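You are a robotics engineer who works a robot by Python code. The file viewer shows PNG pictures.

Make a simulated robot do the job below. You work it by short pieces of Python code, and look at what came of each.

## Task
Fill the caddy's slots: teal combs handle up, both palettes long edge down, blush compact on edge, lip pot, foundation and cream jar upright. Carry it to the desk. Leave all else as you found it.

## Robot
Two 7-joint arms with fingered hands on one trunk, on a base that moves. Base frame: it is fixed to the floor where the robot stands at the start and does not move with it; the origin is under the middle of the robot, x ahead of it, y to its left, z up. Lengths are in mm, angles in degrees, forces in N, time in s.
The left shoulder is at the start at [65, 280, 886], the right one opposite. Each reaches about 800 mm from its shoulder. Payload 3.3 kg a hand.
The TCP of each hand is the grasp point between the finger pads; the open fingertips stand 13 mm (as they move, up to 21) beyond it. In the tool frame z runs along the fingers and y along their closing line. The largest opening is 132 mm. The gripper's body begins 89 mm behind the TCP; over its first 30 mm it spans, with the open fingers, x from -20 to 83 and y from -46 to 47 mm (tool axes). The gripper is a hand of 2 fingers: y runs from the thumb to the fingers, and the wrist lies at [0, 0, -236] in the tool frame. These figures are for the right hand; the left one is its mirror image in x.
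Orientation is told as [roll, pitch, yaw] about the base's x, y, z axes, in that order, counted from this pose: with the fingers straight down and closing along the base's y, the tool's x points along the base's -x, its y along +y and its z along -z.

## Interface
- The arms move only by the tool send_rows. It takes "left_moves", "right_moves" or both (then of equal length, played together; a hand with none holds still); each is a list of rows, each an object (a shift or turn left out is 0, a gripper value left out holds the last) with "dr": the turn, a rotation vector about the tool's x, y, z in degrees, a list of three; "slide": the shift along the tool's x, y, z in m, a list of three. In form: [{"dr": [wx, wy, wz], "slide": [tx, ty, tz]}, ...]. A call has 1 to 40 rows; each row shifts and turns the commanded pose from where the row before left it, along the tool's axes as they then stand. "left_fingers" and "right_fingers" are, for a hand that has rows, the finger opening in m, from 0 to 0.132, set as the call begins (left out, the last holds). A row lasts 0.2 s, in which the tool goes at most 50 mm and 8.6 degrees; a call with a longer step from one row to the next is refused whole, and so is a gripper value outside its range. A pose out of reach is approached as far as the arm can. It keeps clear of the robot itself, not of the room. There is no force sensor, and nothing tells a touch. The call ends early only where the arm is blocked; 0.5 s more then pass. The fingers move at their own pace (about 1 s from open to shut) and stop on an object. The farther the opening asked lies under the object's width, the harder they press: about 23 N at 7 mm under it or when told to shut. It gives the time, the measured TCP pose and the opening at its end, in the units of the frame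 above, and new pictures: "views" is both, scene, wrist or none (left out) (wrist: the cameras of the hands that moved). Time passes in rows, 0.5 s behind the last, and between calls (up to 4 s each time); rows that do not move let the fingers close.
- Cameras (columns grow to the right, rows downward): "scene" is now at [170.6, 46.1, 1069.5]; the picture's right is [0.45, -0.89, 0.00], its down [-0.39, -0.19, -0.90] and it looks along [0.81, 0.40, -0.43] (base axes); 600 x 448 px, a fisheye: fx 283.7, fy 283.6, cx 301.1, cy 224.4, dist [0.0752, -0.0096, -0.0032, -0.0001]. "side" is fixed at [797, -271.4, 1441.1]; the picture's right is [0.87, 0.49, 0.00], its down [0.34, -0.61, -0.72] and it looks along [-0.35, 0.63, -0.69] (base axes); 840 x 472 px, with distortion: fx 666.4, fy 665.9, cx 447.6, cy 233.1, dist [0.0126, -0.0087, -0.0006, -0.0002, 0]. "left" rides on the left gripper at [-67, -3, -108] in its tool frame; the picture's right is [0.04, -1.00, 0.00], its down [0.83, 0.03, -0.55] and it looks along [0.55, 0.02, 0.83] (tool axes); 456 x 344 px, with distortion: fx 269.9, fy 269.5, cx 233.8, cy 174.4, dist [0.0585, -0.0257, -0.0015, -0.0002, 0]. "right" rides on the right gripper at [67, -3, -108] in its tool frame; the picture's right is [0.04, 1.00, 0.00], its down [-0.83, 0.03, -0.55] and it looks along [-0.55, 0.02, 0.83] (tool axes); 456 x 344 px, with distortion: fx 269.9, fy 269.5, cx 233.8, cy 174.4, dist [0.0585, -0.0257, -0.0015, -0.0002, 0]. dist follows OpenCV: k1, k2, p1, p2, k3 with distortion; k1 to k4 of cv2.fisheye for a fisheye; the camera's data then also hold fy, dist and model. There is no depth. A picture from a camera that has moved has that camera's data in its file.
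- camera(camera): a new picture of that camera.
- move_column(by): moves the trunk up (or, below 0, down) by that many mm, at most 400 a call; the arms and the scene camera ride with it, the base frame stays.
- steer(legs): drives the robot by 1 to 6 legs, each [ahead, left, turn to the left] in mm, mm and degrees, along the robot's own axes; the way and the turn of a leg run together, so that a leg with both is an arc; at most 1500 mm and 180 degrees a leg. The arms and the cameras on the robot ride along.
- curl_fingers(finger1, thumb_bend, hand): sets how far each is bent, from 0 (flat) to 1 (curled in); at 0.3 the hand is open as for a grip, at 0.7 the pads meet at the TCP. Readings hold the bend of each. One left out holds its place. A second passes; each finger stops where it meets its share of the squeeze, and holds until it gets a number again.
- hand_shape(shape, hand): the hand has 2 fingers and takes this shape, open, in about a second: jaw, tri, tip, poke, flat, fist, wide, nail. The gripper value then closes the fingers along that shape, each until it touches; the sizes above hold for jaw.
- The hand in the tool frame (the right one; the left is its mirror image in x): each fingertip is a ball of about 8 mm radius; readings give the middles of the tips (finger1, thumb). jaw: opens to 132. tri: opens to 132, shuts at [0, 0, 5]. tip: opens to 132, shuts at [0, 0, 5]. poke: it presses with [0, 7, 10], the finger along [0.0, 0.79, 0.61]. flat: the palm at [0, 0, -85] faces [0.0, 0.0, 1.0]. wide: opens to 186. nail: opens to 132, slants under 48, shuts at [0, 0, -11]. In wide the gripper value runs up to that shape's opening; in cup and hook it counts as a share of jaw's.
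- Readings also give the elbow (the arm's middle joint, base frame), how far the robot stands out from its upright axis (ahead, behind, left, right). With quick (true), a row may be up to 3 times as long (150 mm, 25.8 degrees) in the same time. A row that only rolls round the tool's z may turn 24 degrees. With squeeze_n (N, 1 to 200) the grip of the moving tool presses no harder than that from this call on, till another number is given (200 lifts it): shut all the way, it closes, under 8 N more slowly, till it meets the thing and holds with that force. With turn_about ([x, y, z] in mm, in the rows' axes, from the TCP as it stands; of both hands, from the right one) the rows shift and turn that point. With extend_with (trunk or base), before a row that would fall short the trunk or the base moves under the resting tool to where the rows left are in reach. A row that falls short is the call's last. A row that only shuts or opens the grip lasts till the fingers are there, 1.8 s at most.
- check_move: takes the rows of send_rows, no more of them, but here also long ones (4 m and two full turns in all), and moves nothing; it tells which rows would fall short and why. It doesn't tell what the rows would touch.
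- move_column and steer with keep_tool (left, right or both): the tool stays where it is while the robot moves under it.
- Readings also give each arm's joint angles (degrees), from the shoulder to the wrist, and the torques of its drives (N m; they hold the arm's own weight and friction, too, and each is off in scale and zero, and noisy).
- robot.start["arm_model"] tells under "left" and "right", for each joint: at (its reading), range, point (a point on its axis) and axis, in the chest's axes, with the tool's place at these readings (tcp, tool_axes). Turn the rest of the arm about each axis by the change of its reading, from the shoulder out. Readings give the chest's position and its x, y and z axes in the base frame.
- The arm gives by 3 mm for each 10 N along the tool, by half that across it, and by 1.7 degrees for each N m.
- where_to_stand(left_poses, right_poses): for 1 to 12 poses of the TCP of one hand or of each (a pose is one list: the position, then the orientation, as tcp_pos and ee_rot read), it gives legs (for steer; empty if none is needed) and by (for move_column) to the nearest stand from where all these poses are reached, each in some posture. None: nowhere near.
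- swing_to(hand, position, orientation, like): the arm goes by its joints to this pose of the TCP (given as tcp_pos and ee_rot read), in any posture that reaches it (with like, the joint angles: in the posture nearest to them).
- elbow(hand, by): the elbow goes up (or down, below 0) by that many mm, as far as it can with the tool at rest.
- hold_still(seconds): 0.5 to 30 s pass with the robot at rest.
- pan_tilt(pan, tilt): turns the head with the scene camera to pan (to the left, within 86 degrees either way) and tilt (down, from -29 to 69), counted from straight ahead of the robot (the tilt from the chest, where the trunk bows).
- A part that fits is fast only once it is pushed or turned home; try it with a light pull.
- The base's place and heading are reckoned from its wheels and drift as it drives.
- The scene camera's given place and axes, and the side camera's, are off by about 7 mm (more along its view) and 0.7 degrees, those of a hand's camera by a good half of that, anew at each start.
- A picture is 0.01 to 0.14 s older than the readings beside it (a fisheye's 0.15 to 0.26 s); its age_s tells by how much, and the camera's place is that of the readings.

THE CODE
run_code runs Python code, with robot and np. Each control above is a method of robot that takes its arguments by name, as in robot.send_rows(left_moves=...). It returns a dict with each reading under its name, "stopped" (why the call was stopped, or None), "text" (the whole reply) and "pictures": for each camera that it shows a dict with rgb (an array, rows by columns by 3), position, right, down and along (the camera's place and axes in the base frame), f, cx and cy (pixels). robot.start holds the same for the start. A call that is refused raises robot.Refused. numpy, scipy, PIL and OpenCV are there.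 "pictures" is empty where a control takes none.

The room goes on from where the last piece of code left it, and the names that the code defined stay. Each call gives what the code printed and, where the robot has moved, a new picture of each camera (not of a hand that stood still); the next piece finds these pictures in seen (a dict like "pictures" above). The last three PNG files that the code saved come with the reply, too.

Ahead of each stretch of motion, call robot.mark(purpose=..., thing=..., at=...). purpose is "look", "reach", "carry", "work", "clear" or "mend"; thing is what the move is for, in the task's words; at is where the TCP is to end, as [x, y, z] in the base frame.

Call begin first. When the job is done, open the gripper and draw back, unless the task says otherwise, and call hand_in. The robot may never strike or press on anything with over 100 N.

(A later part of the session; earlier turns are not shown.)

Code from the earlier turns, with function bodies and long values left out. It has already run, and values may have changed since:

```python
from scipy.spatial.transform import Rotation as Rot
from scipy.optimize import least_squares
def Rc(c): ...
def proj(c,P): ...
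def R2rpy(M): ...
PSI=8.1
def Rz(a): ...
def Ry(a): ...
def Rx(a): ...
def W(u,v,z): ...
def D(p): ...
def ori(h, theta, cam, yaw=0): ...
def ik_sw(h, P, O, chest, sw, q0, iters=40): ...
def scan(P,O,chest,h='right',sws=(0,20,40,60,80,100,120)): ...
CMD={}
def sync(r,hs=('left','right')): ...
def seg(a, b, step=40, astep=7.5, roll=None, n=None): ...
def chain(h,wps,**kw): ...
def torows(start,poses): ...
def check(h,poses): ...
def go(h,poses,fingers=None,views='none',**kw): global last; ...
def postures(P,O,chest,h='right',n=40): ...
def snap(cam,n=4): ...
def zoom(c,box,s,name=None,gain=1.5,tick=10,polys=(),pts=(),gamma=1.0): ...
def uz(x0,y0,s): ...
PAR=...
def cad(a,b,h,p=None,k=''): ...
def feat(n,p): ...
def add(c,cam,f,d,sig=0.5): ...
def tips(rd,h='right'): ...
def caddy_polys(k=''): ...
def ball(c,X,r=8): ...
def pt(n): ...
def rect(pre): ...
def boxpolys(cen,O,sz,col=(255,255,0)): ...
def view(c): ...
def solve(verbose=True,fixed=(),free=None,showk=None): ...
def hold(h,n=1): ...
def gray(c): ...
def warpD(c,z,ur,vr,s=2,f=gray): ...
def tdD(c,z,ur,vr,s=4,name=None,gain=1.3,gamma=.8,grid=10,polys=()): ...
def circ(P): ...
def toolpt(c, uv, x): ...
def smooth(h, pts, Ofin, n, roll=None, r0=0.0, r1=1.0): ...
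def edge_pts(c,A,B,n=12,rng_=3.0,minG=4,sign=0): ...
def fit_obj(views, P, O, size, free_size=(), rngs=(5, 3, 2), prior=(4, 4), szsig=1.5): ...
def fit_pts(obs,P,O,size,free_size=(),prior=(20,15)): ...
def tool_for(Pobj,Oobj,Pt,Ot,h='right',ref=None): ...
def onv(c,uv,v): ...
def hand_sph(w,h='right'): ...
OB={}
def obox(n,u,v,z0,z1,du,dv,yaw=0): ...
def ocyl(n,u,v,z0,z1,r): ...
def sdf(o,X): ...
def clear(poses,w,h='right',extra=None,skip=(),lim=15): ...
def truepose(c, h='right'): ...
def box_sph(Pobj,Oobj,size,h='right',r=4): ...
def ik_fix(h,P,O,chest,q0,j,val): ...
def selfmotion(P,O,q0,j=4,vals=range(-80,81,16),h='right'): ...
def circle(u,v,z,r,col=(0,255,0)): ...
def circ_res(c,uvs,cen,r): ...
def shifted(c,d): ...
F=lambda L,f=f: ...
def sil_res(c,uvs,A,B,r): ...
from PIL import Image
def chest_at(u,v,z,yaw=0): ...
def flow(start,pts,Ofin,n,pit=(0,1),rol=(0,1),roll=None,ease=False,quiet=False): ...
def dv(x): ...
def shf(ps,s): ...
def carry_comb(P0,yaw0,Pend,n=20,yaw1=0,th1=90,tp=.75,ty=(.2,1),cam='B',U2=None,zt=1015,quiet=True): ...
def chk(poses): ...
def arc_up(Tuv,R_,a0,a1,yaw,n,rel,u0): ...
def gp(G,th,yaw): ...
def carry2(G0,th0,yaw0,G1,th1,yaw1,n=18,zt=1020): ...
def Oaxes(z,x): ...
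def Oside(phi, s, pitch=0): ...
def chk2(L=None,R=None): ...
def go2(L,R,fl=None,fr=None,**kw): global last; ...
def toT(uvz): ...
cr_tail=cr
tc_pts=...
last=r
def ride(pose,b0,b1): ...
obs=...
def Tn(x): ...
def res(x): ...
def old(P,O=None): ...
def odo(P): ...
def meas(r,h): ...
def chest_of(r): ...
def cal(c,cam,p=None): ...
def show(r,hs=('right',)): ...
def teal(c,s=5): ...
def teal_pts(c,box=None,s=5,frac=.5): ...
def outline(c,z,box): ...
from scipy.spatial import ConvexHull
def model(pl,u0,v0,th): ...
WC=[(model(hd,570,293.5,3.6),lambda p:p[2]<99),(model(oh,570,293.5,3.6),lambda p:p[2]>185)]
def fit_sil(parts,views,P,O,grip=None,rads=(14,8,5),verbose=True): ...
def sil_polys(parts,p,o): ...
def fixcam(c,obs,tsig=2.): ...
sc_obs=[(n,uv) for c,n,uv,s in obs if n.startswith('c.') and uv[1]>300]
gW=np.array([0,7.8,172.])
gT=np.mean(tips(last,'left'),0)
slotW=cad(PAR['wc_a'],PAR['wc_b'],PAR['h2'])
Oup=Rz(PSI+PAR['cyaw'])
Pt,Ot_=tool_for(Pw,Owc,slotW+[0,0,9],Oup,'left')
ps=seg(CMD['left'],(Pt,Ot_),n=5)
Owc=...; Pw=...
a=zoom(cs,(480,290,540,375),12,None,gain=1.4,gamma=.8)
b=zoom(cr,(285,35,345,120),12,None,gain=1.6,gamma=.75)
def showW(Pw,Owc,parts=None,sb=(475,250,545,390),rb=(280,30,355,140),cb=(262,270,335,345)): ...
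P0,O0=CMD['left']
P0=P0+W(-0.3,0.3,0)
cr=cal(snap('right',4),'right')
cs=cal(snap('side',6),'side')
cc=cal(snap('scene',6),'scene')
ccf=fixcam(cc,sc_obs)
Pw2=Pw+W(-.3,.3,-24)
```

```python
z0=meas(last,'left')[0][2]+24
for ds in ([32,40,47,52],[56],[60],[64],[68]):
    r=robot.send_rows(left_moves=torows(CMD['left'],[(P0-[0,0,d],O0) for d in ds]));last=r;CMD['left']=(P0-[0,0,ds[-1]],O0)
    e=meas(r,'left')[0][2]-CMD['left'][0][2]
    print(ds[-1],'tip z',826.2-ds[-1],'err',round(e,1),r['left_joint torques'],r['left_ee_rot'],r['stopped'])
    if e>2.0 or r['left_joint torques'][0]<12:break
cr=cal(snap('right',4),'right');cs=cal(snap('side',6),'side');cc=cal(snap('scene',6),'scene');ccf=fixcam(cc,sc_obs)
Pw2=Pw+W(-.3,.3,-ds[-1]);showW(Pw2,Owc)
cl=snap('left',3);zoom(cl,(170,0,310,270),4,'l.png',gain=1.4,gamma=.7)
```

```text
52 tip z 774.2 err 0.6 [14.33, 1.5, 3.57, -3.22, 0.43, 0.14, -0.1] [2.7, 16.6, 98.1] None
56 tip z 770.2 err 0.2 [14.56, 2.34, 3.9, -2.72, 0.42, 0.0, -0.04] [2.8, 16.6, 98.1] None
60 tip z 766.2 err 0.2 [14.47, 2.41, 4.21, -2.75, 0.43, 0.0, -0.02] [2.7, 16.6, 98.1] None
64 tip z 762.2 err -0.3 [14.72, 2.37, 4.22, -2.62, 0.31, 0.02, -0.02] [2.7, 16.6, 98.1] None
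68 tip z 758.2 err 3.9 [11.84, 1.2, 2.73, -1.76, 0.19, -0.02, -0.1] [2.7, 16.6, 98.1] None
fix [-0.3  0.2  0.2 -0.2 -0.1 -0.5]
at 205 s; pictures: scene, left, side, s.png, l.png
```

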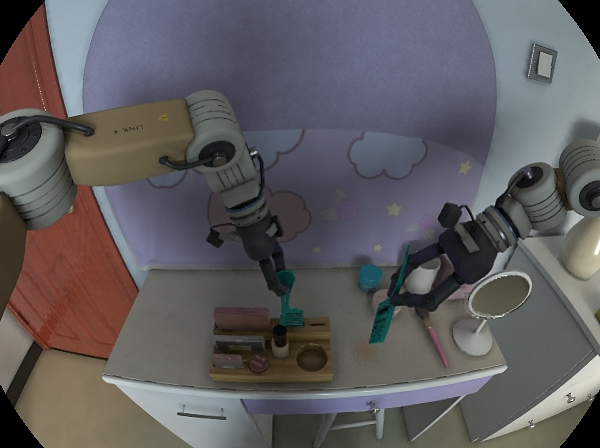

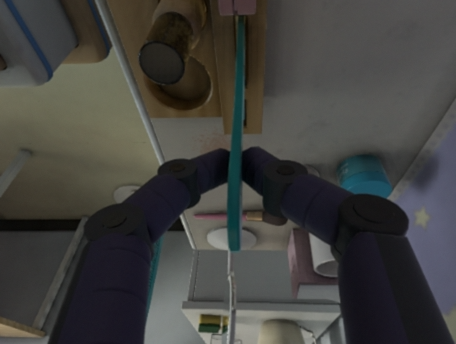

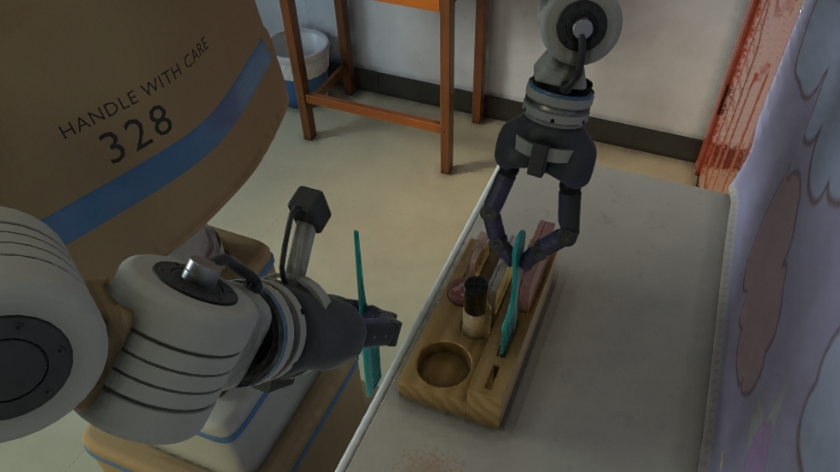

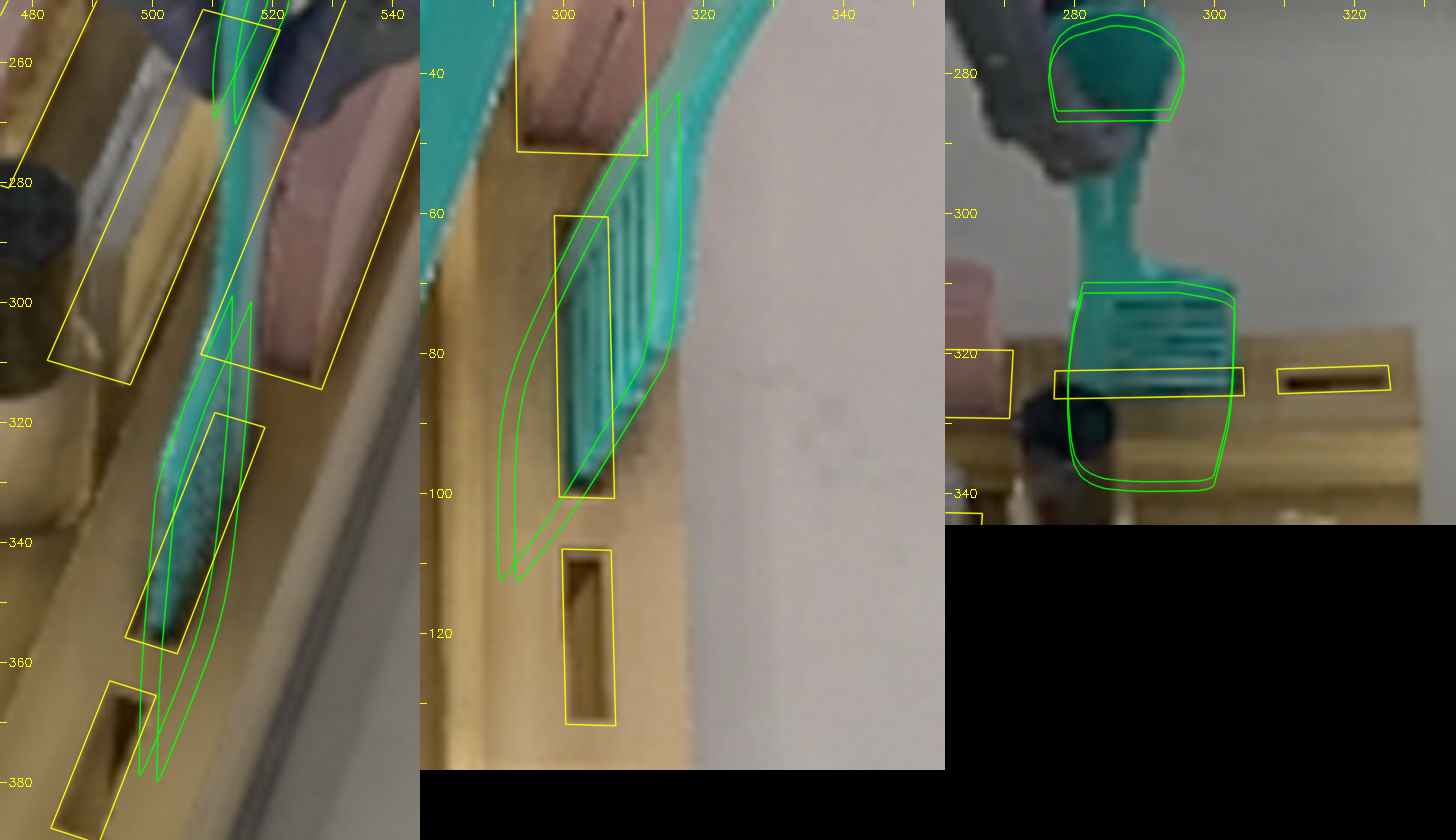

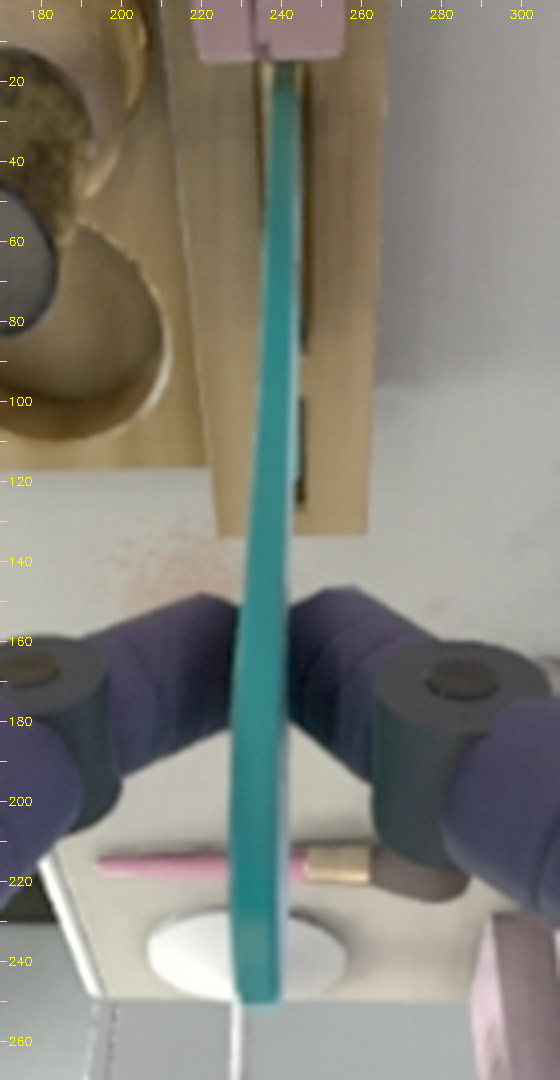

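```python
ot=outline(cr_tail,758.3,(215,0,280,215));ot=ot[(ot[:,0]>625)&(ot[:,0]<670)]
ax=np.array([-np.sin(np.radians(5.2)),np.cos(np.radians(5.2))]);bx=np.array([ax[1],-ax[0]])
ab=np.c_[ot@ax,ot@bx];h_=ab[ab[:,0]<ab[:,0].min()+108];a0=h_[:,0].min();b0_=(h_[:,1].min()+h_[:,1].max())/2;h_=h_-[a0,b0_];h_=h_[ConvexHull(h_).vertices];print(h_.min(0),h_.max(0))
TCm=[(np.array([(x,b,a) for a,b in h_ for x in(-1.4,1.4)]),lambda p:p[2]<105),
     (np.array([(x,b,a) for a,b in [(185,-10.3),(214,-9.5),(215.5,-8.8),(215.5,-7.6),(214,-7),(185,-6.2)] for x in(-1.4,1.4)]),lambda p:p[2]>200)]
cl=cal(snap('left',4),'left')
P_,O_=meas(last,'right');gTc=np.array([0,-7.7,120.5])
Pc0=P_+O_@tc_pts[5];print(D(Pc0))
Ptc,Otc=fit_sil(TCm,[(cs,.6,(0,1)),(ccf,1.,(0,1)),(cr,6,(1,))],Pc0,Rz(PSI)@Ry(3),grip=(gTc,np.mean(tips(last),0),1.5),rads=(12,7,4))
pl=sil_polys(TCm,Ptc,Otc)
a=zoom(cs,(335,220,405,405),5.5,None,gain=1.4,gamma=.8,polys=pl);b=zoom(cr,(215,0,325,205),5,None,gain=1.6,gamma=.75,polys=pl);c=zoom(ccf,(360,235,420,350),8.5,None,gain=1.3,gamma=.8,polys=pl)
H=max(x.shape[0] for x in(a,b,c));Image.fromarray(np.hstack([np.pad(x,((0,H-x.shape[0]),(0,0),(0,0))) for x in(a,b,c)])).save('t.png')
```

```text
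[  0. -14.] [107.9  14. ]
[555.8 -68.  882.3]
tip centre [554.4 -71.1 880.2] tilt u,v,z [-0.2  2.   0.5]
  n 30 mean 0.16 rms 0.27
  n 32 mean 0.31 rms 0.87
  n 0 mean 0 rms 0
at 205 s; pictures: t.png
```

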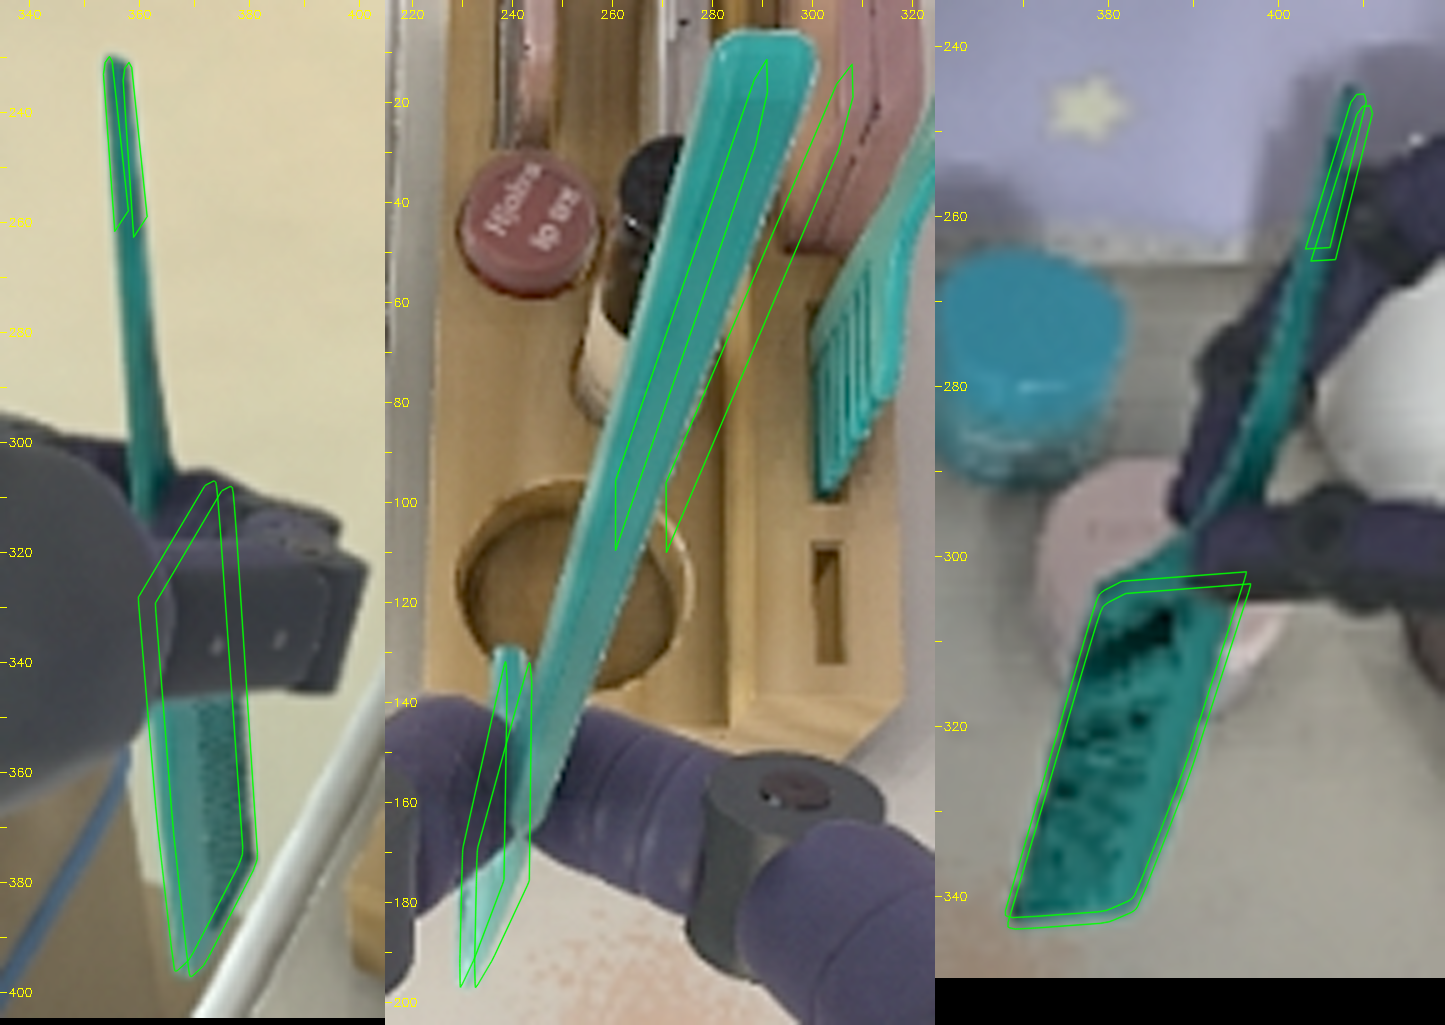

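```python
robot.mark(purpose='clear',thing='wide teal comb',at=odo(W(600,255,965)))
r=go('left',[(P0-[0,0,65],O0)])
r=go('left',hold('left',1),fingers=30)
obox('wcomb',643.6,78,762,862,5,50);obox('whandle',643.6,84,862,976,5,36)
Pl0=CMD['left'][0];OLw=ori('left',25,'A',-90)
Lp=flow(CMD['left'],[Pl0+W(0,30,8),W(635,180,960),W(602,255,965)],OLw,11,pit=(.2,1),rol=(.2,1),ease=True)
slotT=cad(PAR['tc_a'],PAR['tc_b'],PAR['h2']);print(D(slotT))
Pt,Ot_=tool_for(Ptc,Otc,slotT+[0,0,9],Oup,'right');print(D(Pt),R2rpy(Ot_))
Rp=flow(CMD['right'],[Pt+W(-25,-25,38),Pt+W(-2,-2,15),Pt],Ot_,11,ease=True)
clear(Lp,30,'left',lim=25);clear(Rp,2,'right',np.array([(*p,2) for p in tc_pts]),lim=25)
res=chk2(Lp,Rp);print(res,chk2(R=Rp+[(Pt-[0,0,66],Ot_)]))
if res=='OK':
    robot.mark(purpose='carry',thing='teal tail comb',at=odo(Pt-[0,0,63]))
    r=go2(Lp,Rp)
cl=cal(snap('left',4),'left');cr=cal(snap('right',4),'right');cs=cal(snap('side',6),'side');cc=cal(snap('scene',6),'scene');ccf=fixcam(cc,sc_obs)
Ptc,Otc=slotT+[0,0,9],Oup
showW(Ptc,Otc,TCm,sb=(455,250,545,410),rb=(200,110,275,240),cb=(280,250,350,345))
zoom(cl,(180,60,330,260),5,'l.png',gain=1.5,gamma=.75,polys=sil_polys(TCm,Ptc,Otc)+[(p,(255,255,0)) for p in caddy_polys()])
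```

```text
stopped: None t 204.9
left tcpD [648.   88.9 940.9] rot [2.7, 16.5, 98.2] w 2.1 tips [[0.4, 8.0, 3.7], [0.4, -5.7, 4.2]] q [114.8, 0.4, -112.9, 66.7, -60.7, 37.7, -15.7] tq [14.34, 1.01, 3.57, -2.78, 0.2, 0.13, -0.09] elbD [ 491.8  318.2 1250. ]
base [177.2, 95.9, 7.9] chest [186.8, 98.2, 1147.0] [0.9894, 0.1384, -0.0443] travel [-429.0, 332.0]
errD [ 2.4 -0.2  1.2] ang 0.11
stopped: None t 206.3
left tcpD [647.8  88.8 940.4] rot [2.7, 16.6, 98.1] w 31.2 tips [[0.1, 22.3, 6.0], [0.8, -24.1, 4.3]] q [114.8, 0.5, -112.8, 66.8, -60.7, 37.6, -15.6] tq [14.77, 1.89, 3.94, -2.75, 0.34, 0.07, -0.06] elbD [ 491.8  318.2 1250. ]
base [177.2, 95.9, 7.9] chest [187.0, 98.1, 1147.0] [0.9894, 0.1384, -0.0445] travel [-429.0, 332.0]
errD [ 2.1 -0.4  0.7] ang 0.14
max step 19.8 max turn 1.0
[643.6  23.2 816.2]
[641.6  13.7 950. ] [  2.8  45.1 -80.8]
max step 17.1 max turn 0.2
clear {'whandle': (10.6, 0, [-0.0, 23.0, 5.0])}
clear {'cad2': (9.3, 10, [-88.0, -1.0, 86.0]), 'wcomb': (11.9, 10, [-69.0, -1.0, 104.0])}
OK OK
stopped: None t 209.7
left tcpD [605.  254.1 966.4] rot [0.1, 24.6, 98.1] w 30.6 tips [[0.1, 22.3, 6.0], [0.8, -24.1, 4.3]] q [118.3, 41.4, -108.9, 101.7, -60.9, 30.0, -22.0] tq [11.85, -1.72, 5.32, -1.78, 0.58, 0.08, -0.05] elbD [ 432.8  517.  1252. ]
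right tcpD [643.3  13.7 951. ] rot [2.7, 45.2, -80.3] w 0.6 tips [[-0.6, 8.1, 4.5], [0.8, -5.4, 4.3]] q [97.5, 32.1, -95.2, 91.3, -44.9, 23.3, 159.2] tq [15.24, 0.71, 6.86, -1.73, 0.93, 0.15, -0.07] elbD [ 475.8 -347.8 1177.5]
base [177.2, 95.9, 7.9] chest [187.5, 100.2, 1156.7] [0.9895, 0.1384, -0.0418] travel [-429.0, 332.0]
left errD [ 3.  -0.9  1.4] ang 0.51
right errD [1.7 0.  1. ] ang 0.25
fix [-0.6  0.3  0.2  0.4  0.  -2.5]
at 210 s; pictures: scene, right, left, side, s.png, l.png
```

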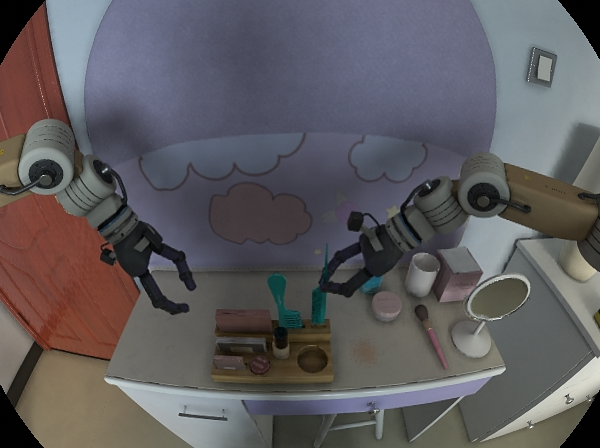

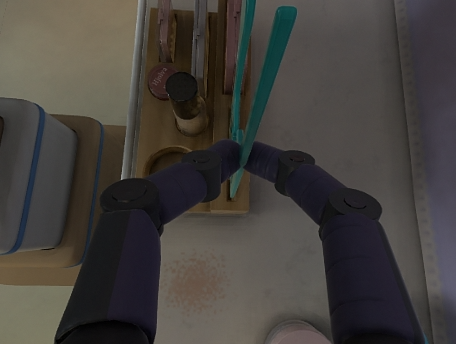

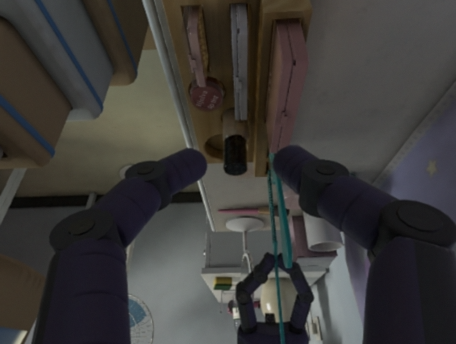

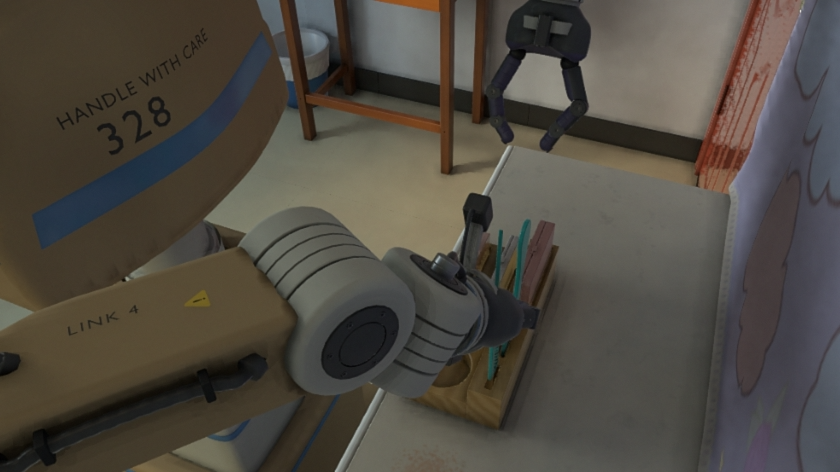

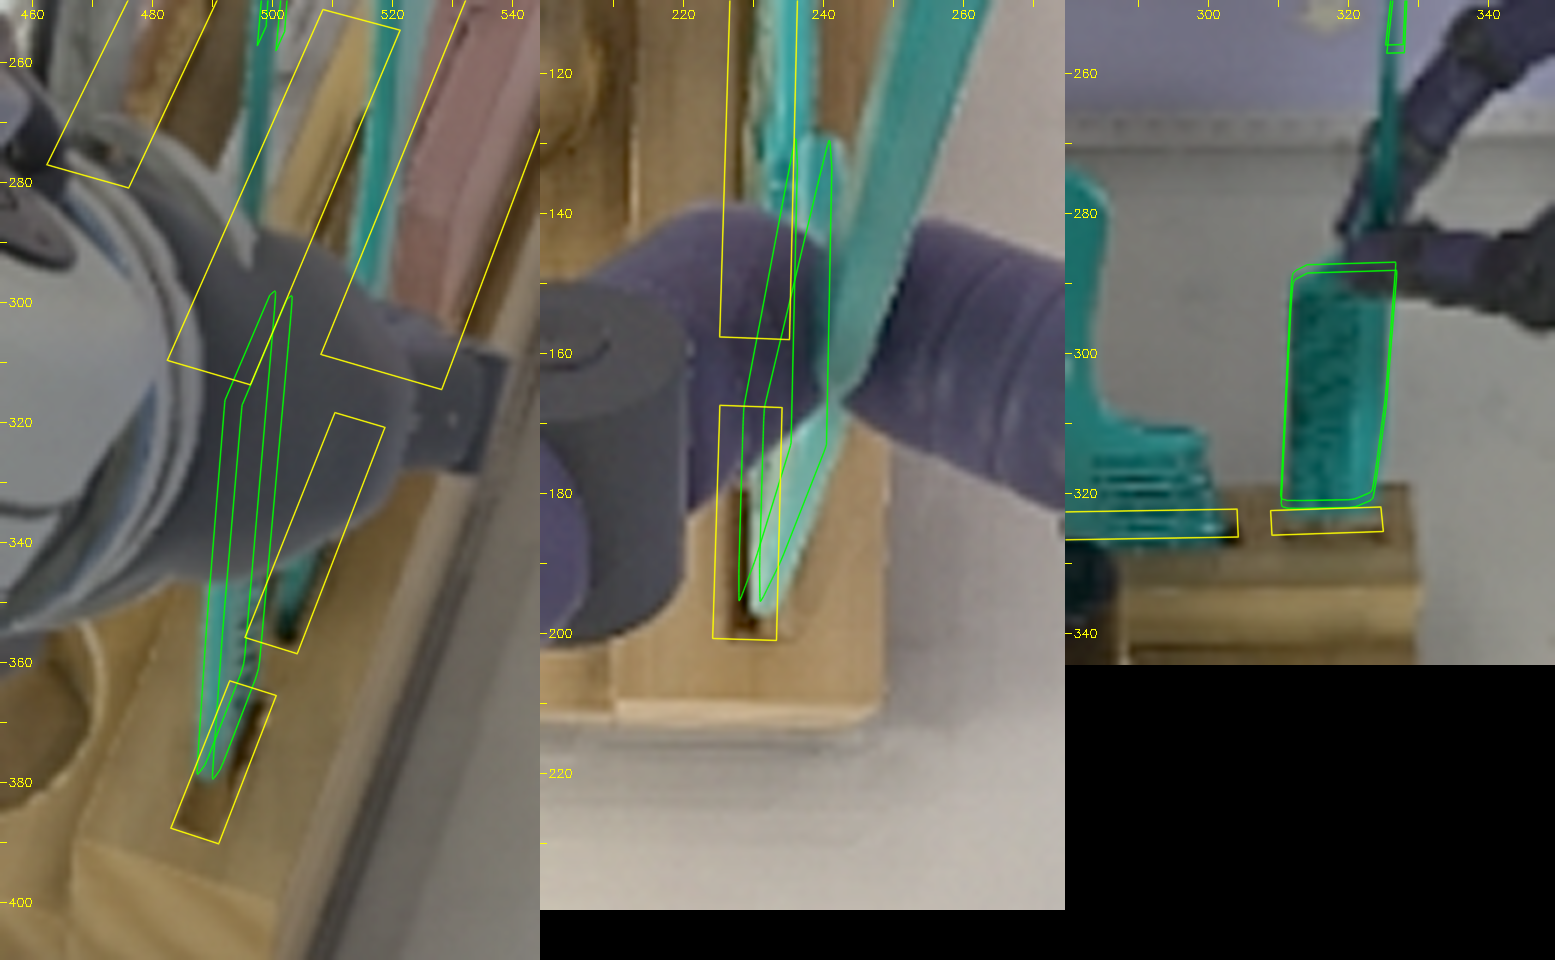

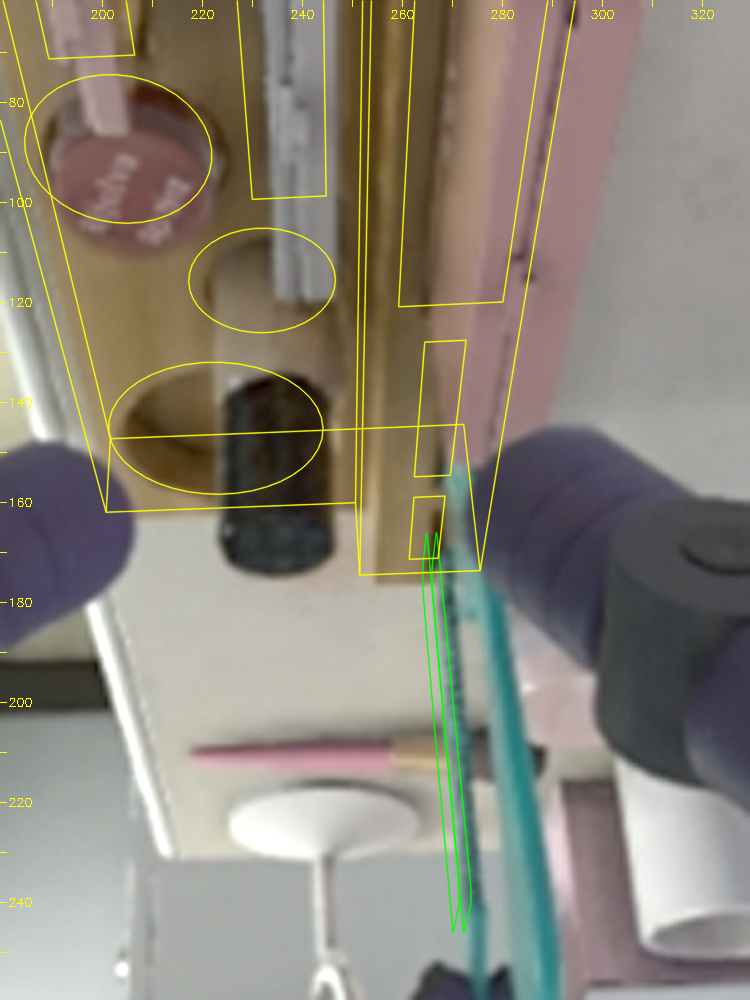

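```python
a=zoom(cs,(470,345,512,400),14,None,gain=1.5,gamma=.8,polys=[(caddy_polys()[4],(255,255,0))]);b=zoom(cr,(210,160,252,215),14,None,gain=1.7,gamma=.75);c=zoom(cc,(298,295,338,350),14,None,gain=1.3,gamma=.8)
Image.fromarray(np.hstack([a,b,c])).save('raw.png')
p,o=fit_sil([TCm[0],TCm[1]],[(cs,.6,(1,))],Ptc,Otc,grip=(gTc,np.mean(tips(last),0),1.),rads=(5,4))
print(D(np.mean(tips(last),0)),D(Ptc+Otc@gTc))
```

```text
tip centre [647.   29.  827.8] tilt u,v,z [ 2.2 -1.1  0.3]
  n 15 mean 0.0 rms 0.19
[644.8  16.9 948. ] [643.7  15.5 945.7]
at 210 s; pictures: raw.png
```

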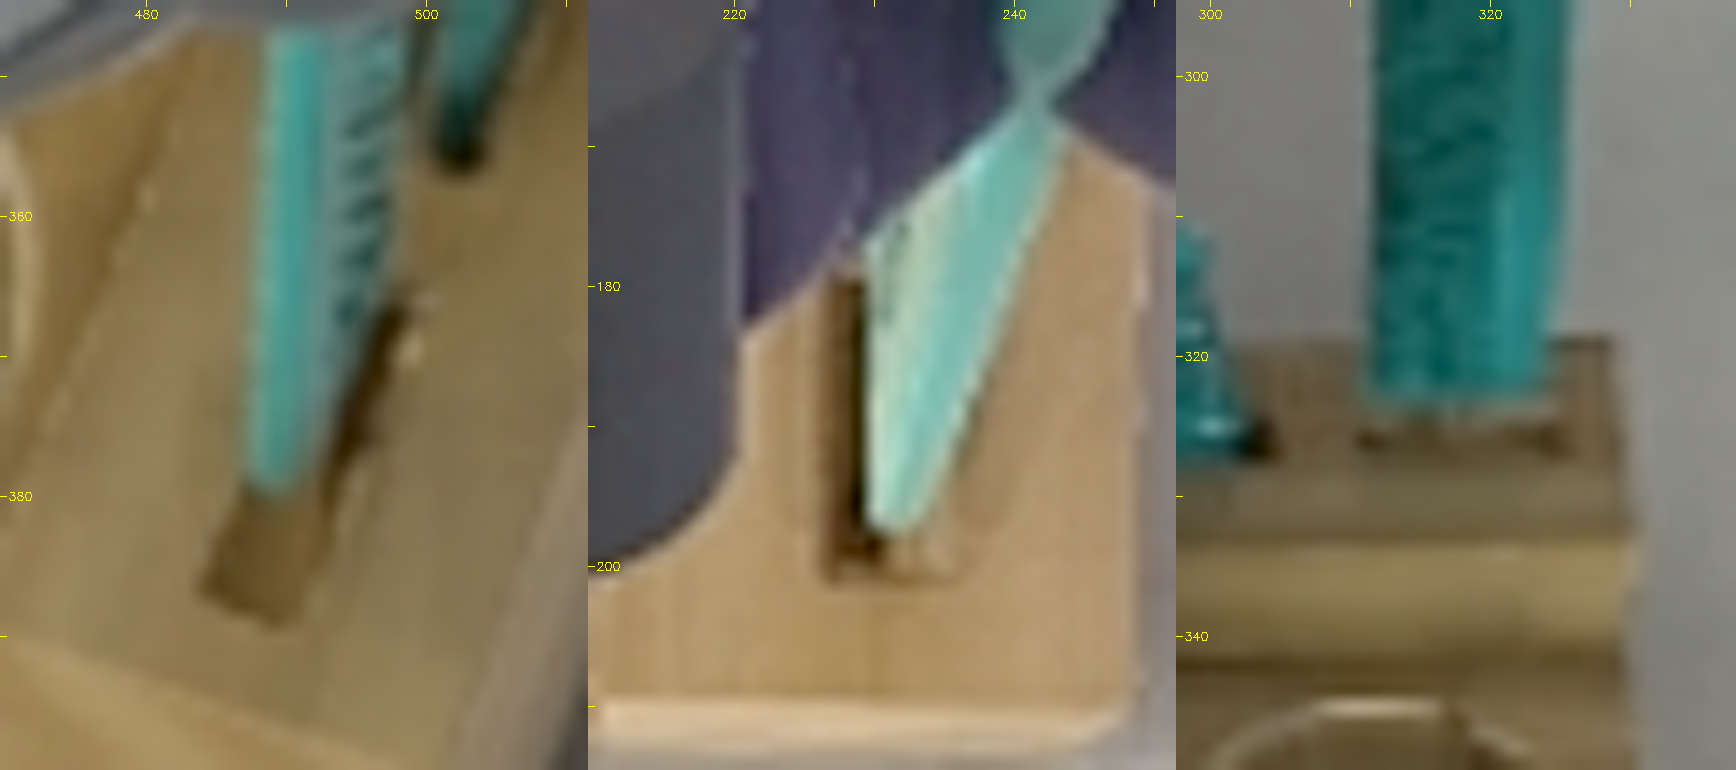

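```python
P0,O0=CMD['right']
for ds in ([4,9,15,21],[30,40,49,56,60],[63],[66],[69]):
    r=robot.send_rows(right_moves=torows(CMD['right'],[(P0-[0,0,d],O0) for d in ds]));last=r;CMD['right']=(P0-[0,0,ds[-1]],O0)
    e=meas(r,'right')[0][2]-CMD['right'][0][2]
    print(ds[-1],'tip z',825.7-ds[-1],'err',round(e,1),r['right_joint torques'],r['right_ee_rot'],r['stopped'])
    if e>2.2 or r['right_joint torques'][0]<13.3:break
cr=cal(snap('right',4),'right');cs=cal(snap('side',6),'side');cc=cal(snap('scene',6),'scene');ccf=cc
showW(Ptc-[0,0,ds[-1]],Otc,TCm,sb=(455,250,545,410),rb=(200,110,275,240),cb=(280,250,350,345))
```

```text
21 tip z 804.7 err -0.0 [15.17, 1.29, 7.08, -1.24, 1.04, 0.06, -0.05] [2.6, 45.1, -80.4] None
60 tip z 765.7 err 0.5 [15.06, 1.61, 6.95, -0.91, 0.98, 0.09, -0.08] [2.6, 45.1, -80.4] None
63 tip z 762.7 err 1.7 [15.01, 0.73, 6.67, -1.04, 1.0, 0.08, -0.06] [2.6, 45.1, -80.4] None
66 tip z 759.7 err 2.1 [15.51, 1.41, 6.72, -0.97, 0.89, 0.1, -0.04] [2.6, 45.1, -80.4] None
69 tip z 756.7 err 4.7 [12.91, 0.46, 4.84, -1.26, 0.27, 0.02, -0.07] [3.0, 45.2, -80.1] None
at 214 s; pictures: scene, right, side, s.png
```

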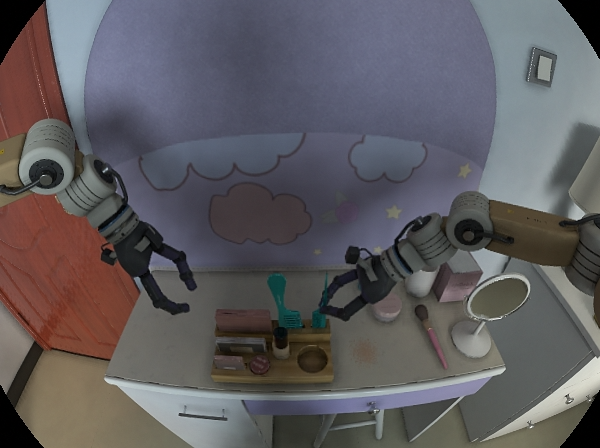

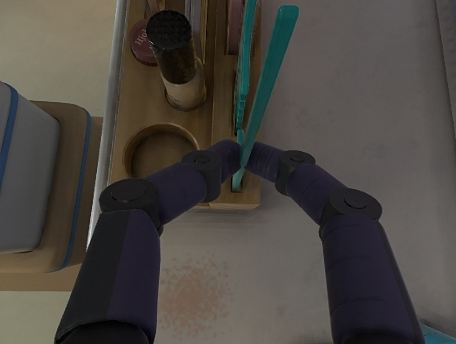

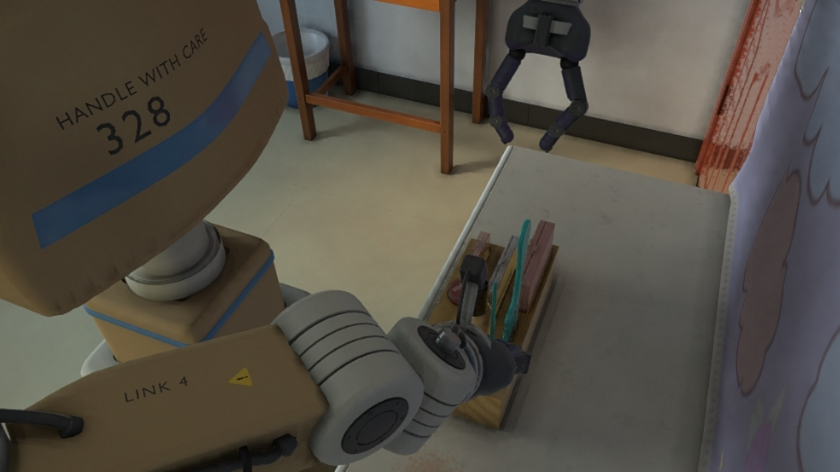

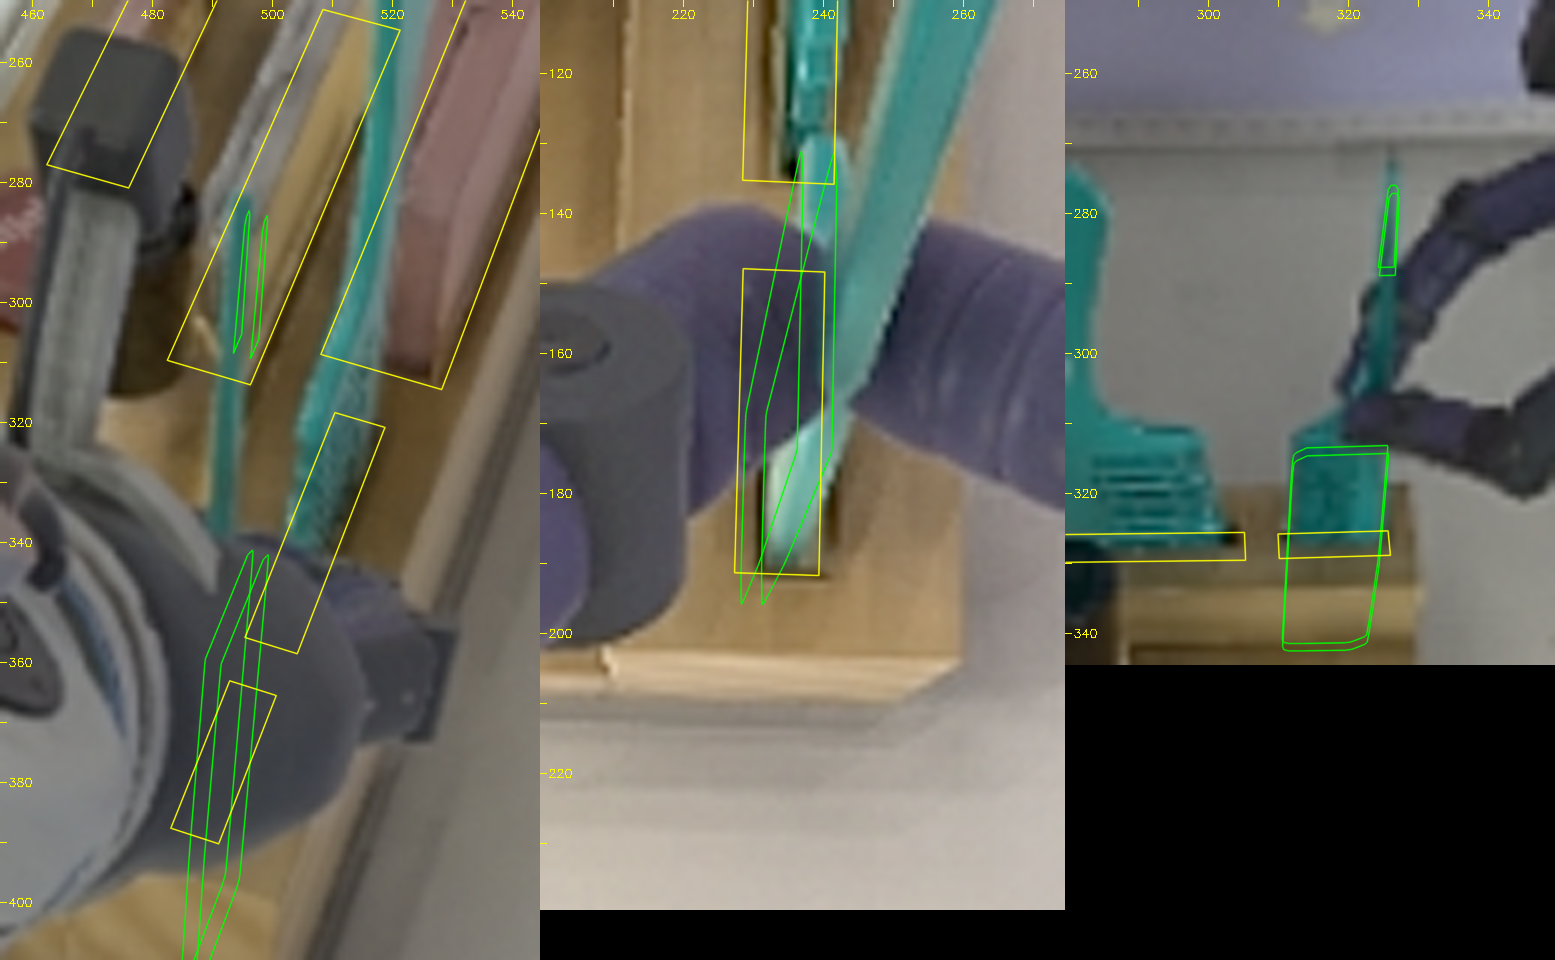

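```python
obox('tcomb',643.6,23.3,762,870,4,28);obox('ttail',643.6,15,870,980,8,12)
obox('whandle',643.6,92,862,976,8,44)
for k in('powder','jar','mug','box','mirror','wall'):print(k,OB[k][0],D(OB[k][1]).round(),OB[k][2:] if OB[k][0]=='c' else OB[k][3])
Oj=ori('right',30,'A',16);Gj=W(803,-121,787);Hj=Gj-Oj[:,2]*75
Pr0=P0-[0,0,65]
out=[(Pr0+W(0,-d,d*.35),O0) for d in (12,35)]
Rp=out+flow(out[-1],[W(655,-75,915),W(710,-122,900),Hj],Oj,17,roll=+1,ease=True)
clear(Rp,30,lim=30);clear(Rp[3:],78,lim=30);clear([(Gj,Oj)],76,lim=30)
Op=ori('right',30,'A',33);Gp=W(582,37.7,802)
car=flow((Gj+[0,0,30],Oj),[W(740,-85,870),W(600,10,875),Gp+[0,0,35]],Op,10)
print(chk2(R=Rp+[(Gj,Oj),(Gj+[0,0,30],Oj)]+car+[(Gp,Op)]))
clear(car+[(Gp,Op)],66,lim=30)
```

```text
powder c [ 721. -145.  777.] (35, 19.850000000000023)
jar c [ 803. -121.  781.] (29, 23.850000000000023)
mug c [ 815. -235.  809.] (40, 51.35000000000002)
box b [ 810. -320.  819.] [40.  50.  61.4]
mirror c [ 620. -345.  889.] (70, 131.35000000000002)
wall b [ 922.  100. 1250.] [ 50. 750. 550.]
max step 16.8 max turn 14.5
clear {'tcomb': (17.8, 0, [0.0, 23.0, 5.0]), 'ttail': (9.9, 0, [0.0, 23.0, 5.0])}
clear {'mug': (17.2, 15, [0.0, -52.0, -19.0]), 'ttail': (27.5, 2, [0.0, -47.0, 5.0])}
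clear {'table': (19.7, 0, [0.0, 46.0, 5.0]), 'jar': (9.4, 0, [0.0, -46.0, 5.0]), 'mug': (2.7, 0, [0.0, -58.0, -51.0])}
max step 35.6 max turn 1.7
right hand would fall short: row 5, 6, 7, 8, 9, 10, 11, 12, 13, 14, 15, 16, 17, 18 (row 5: joint 5, 7 at its end (1 is at the shoulder); short by 6.0 mm and 8.0 degrees; another posture of the arm reaches the last pose; with extend_with the robot looks for a place from which the rows are in reach)
right fingertips at the last pose, as now bent (base frame): [[565.0, 134.0, 800.0], [573.0, 125.0, 800.0]]
clear {'cad1': (1.1, 10, [0.0, 41.0, 5.0]), 'cad2': (8.9, 10, [0.0, -41.0, 5.0]), 'jar': (24.2, 0, [0.0, -41.0, 5.0]), 'mug': (27.8, 0, [0.0, -53.0, -35.0]), 'found': (21.0, 10, [0.0, 41.0, 5.0]), 'tcomb': (-2.7, 5, [0.0, 41.0, 5.0]), 'ttail': (-4.1, 5, [0.0, 41.0, 5.0])}
at 214 s; pictures: scene, side
```

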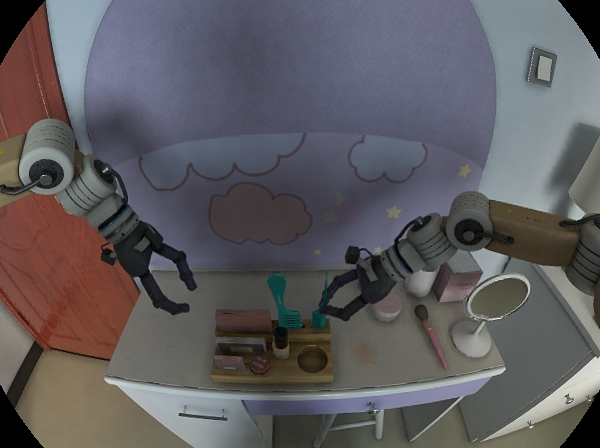

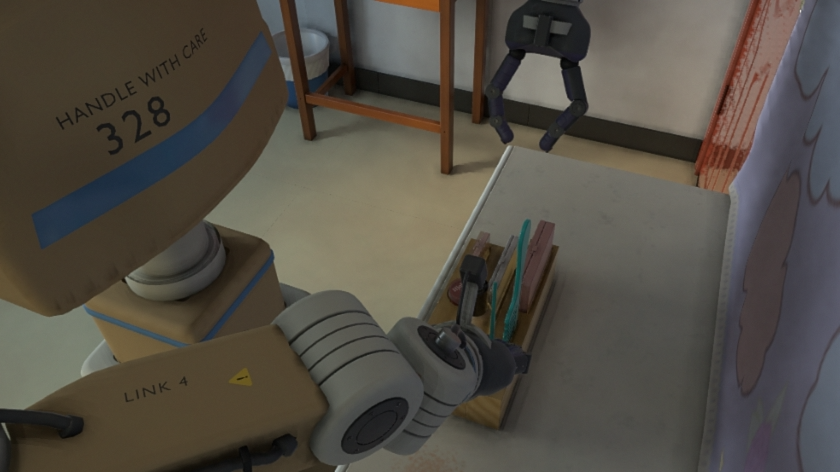

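```python
Oj=ori('right',30,'A',-8);Hj=Gj-Oj[:,2]*75
Rp=out+flow(out[-1],[W(665,-80,912),W(715,-110,895),Hj],Oj,17,roll=-1,ease=True)
clear(Rp,30,lim=30);clear(Rp[5:],78,lim=30);clear([(Gj,Oj)],76,lim=30)
car=flow((Gj+[0,0,35],Oj),[W(770,-115,850),W(660,-85,858),W(590,-30,856),W(582,25,848),Gp+[0,0,32]],Op,12)
res=chk2(R=Rp+[(Gj,Oj),(Gj+[0,0,35],Oj)]+car+[(Gp,Op)]);print(res)
clear(car+[(Gp,Op)],66,lim=30)
if chk2(R=Rp)=='OK':
    robot.mark(purpose='clear',thing='teal tail comb',at=odo(out[-1][0]))
    r=go('right',[(Pr0,O0)])
    r=go('right',hold('right',1),fingers=26)
    r=go('right',out)
    robot.mark(purpose='reach',thing='cream jar',at=odo(Gj))
    r=go('right',Rp[2:],fingers=80)
cr=cal(snap('right',4),'right');cs=cal(snap('side',6),'side');cc=cal(snap('scene',6),'scene');cl=cal(snap('left',4),'left')
Image.fromarray(zoom(cr,(0,0,456,344),2.6,None,gain=1.4,gamma=.8,pts=[Gj])).save('r.png')
zoom(cs,(380,190,600,440),4,'s.png',gain=1.4,gamma=.8)
```

```text
max step 15.6 max turn 6.4
clear {'tcomb': (17.8, 0, [0.0, 23.0, 5.0]), 'ttail': (9.9, 0, [0.0, 23.0, 5.0])}
clear {}
clear {'table': (19.7, 0, [0.0, 46.0, 5.0]), 'powder': (23.3, 0, [0.0, -53.0, -27.0]), 'jar': (9.4, 0, [0.0, -46.0, 5.0]), 'mug': (19.7, 0, [0.0, -51.0, -19.0])}
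max step 29.4 max turn 3.4
OK
clear {'cad1': (1.1, 12, [0.0, 41.0, 5.0]), 'cad2': (8.9, 12, [0.0, -41.0, 5.0]), 'jar': (28.5, 0, [0.0, -41.0, 5.0]), 'found': (21.0, 12, [0.0, 41.0, 5.0]), 'tcomb': (27.3, 11, [0.0, -41.0, 5.0])}
stopped: None t 214.2
right tcpD [641.3  14.8 885.3] rot [2.6, 45.2, -80.3] w 0.9 tips [[-0.6, 8.1, 4.5], [0.8, -5.4, 4.3]] q [89.3, 31.2, -97.1, 88.5, -40.9, 19.4, 153.0] tq [15.89, 0.75, 6.74, -1.39, 0.86, 0.25, -0.09] elbD [ 478.2 -343.5 1139.5]
base [177.2, 95.9, 7.9] chest [187.5, 100.4, 1156.7] [0.9895, 0.1384, -0.0419] travel [-437.0, 323.0]
errD [-0.2  1.1  0.3] ang 0.34
stopped: None t 215.4
right tcpD [641.6  14.9 885.7] rot [2.6, 45.2, -80.3] w 27.8 tips [[0.7, 20.8, 5.3], [-0.3, -21.9, 3.6]] q [89.3, 31.2, -97.0, 88.5, -41.0, 19.5, 153.0] tq [15.16, 1.11, 6.68, -1.17, 0.92, 0.15, -0.05] elbD [ 478.5 -343.5 1139.1]
base [177.2, 95.9, 7.9] chest [187.5, 100.3, 1156.7] [0.9895, 0.1383, -0.0418] travel [-437.0, 323.0]
errD [-0.   1.2  0.7] ang 0.34
stopped: None t 216.3
right tcpD [640.9 -22.6 897.8] rot [2.7, 45.2, -80.2] w 27.3 tips [[0.7, 20.8, 5.3], [-0.3, -21.9, 3.6]] q [91.0, 36.8, -96.4, 90.5, -43.2, 22.7, 150.8] tq [15.37, 0.89, 6.44, -1.37, 0.8, 0.23, -0.09] elbD [ 464.  -367.5 1149.3]
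base [177.2, 95.9, 7.9] chest [187.4, 99.9, 1156.7] [0.9895, 0.1385, -0.0416] travel [-431.0, 330.0]
errD [-0.7 -1.3  0.5] ang 0.35
stopped: None t 220.2
right tcpD [ 766.3 -115.3  853.6] rot [-0.1, -30.0, 0.7] w 78.0 tips [[-0.6, 47.6, 5.1], [0.3, -48.0, 5.1]] q [106.4, 9.3, -123.7, 77.7, -55.1, -9.5, 77.1] tq [16.63, 1.52, 4.57, -3.01, 0.08, -0.46, -0.05] elbD [ 506.  -239.6 1206.8]
base [177.2, 95.9, 7.9] chest [188.5, 100.7, 1150.1] [0.9894, 0.1383, -0.0442] travel [-431.0, 330.0]
errD [0.4 0.5 1.6] ang 0.31
at 220 s; pictures: scene, right, side, r.png, s.png
```

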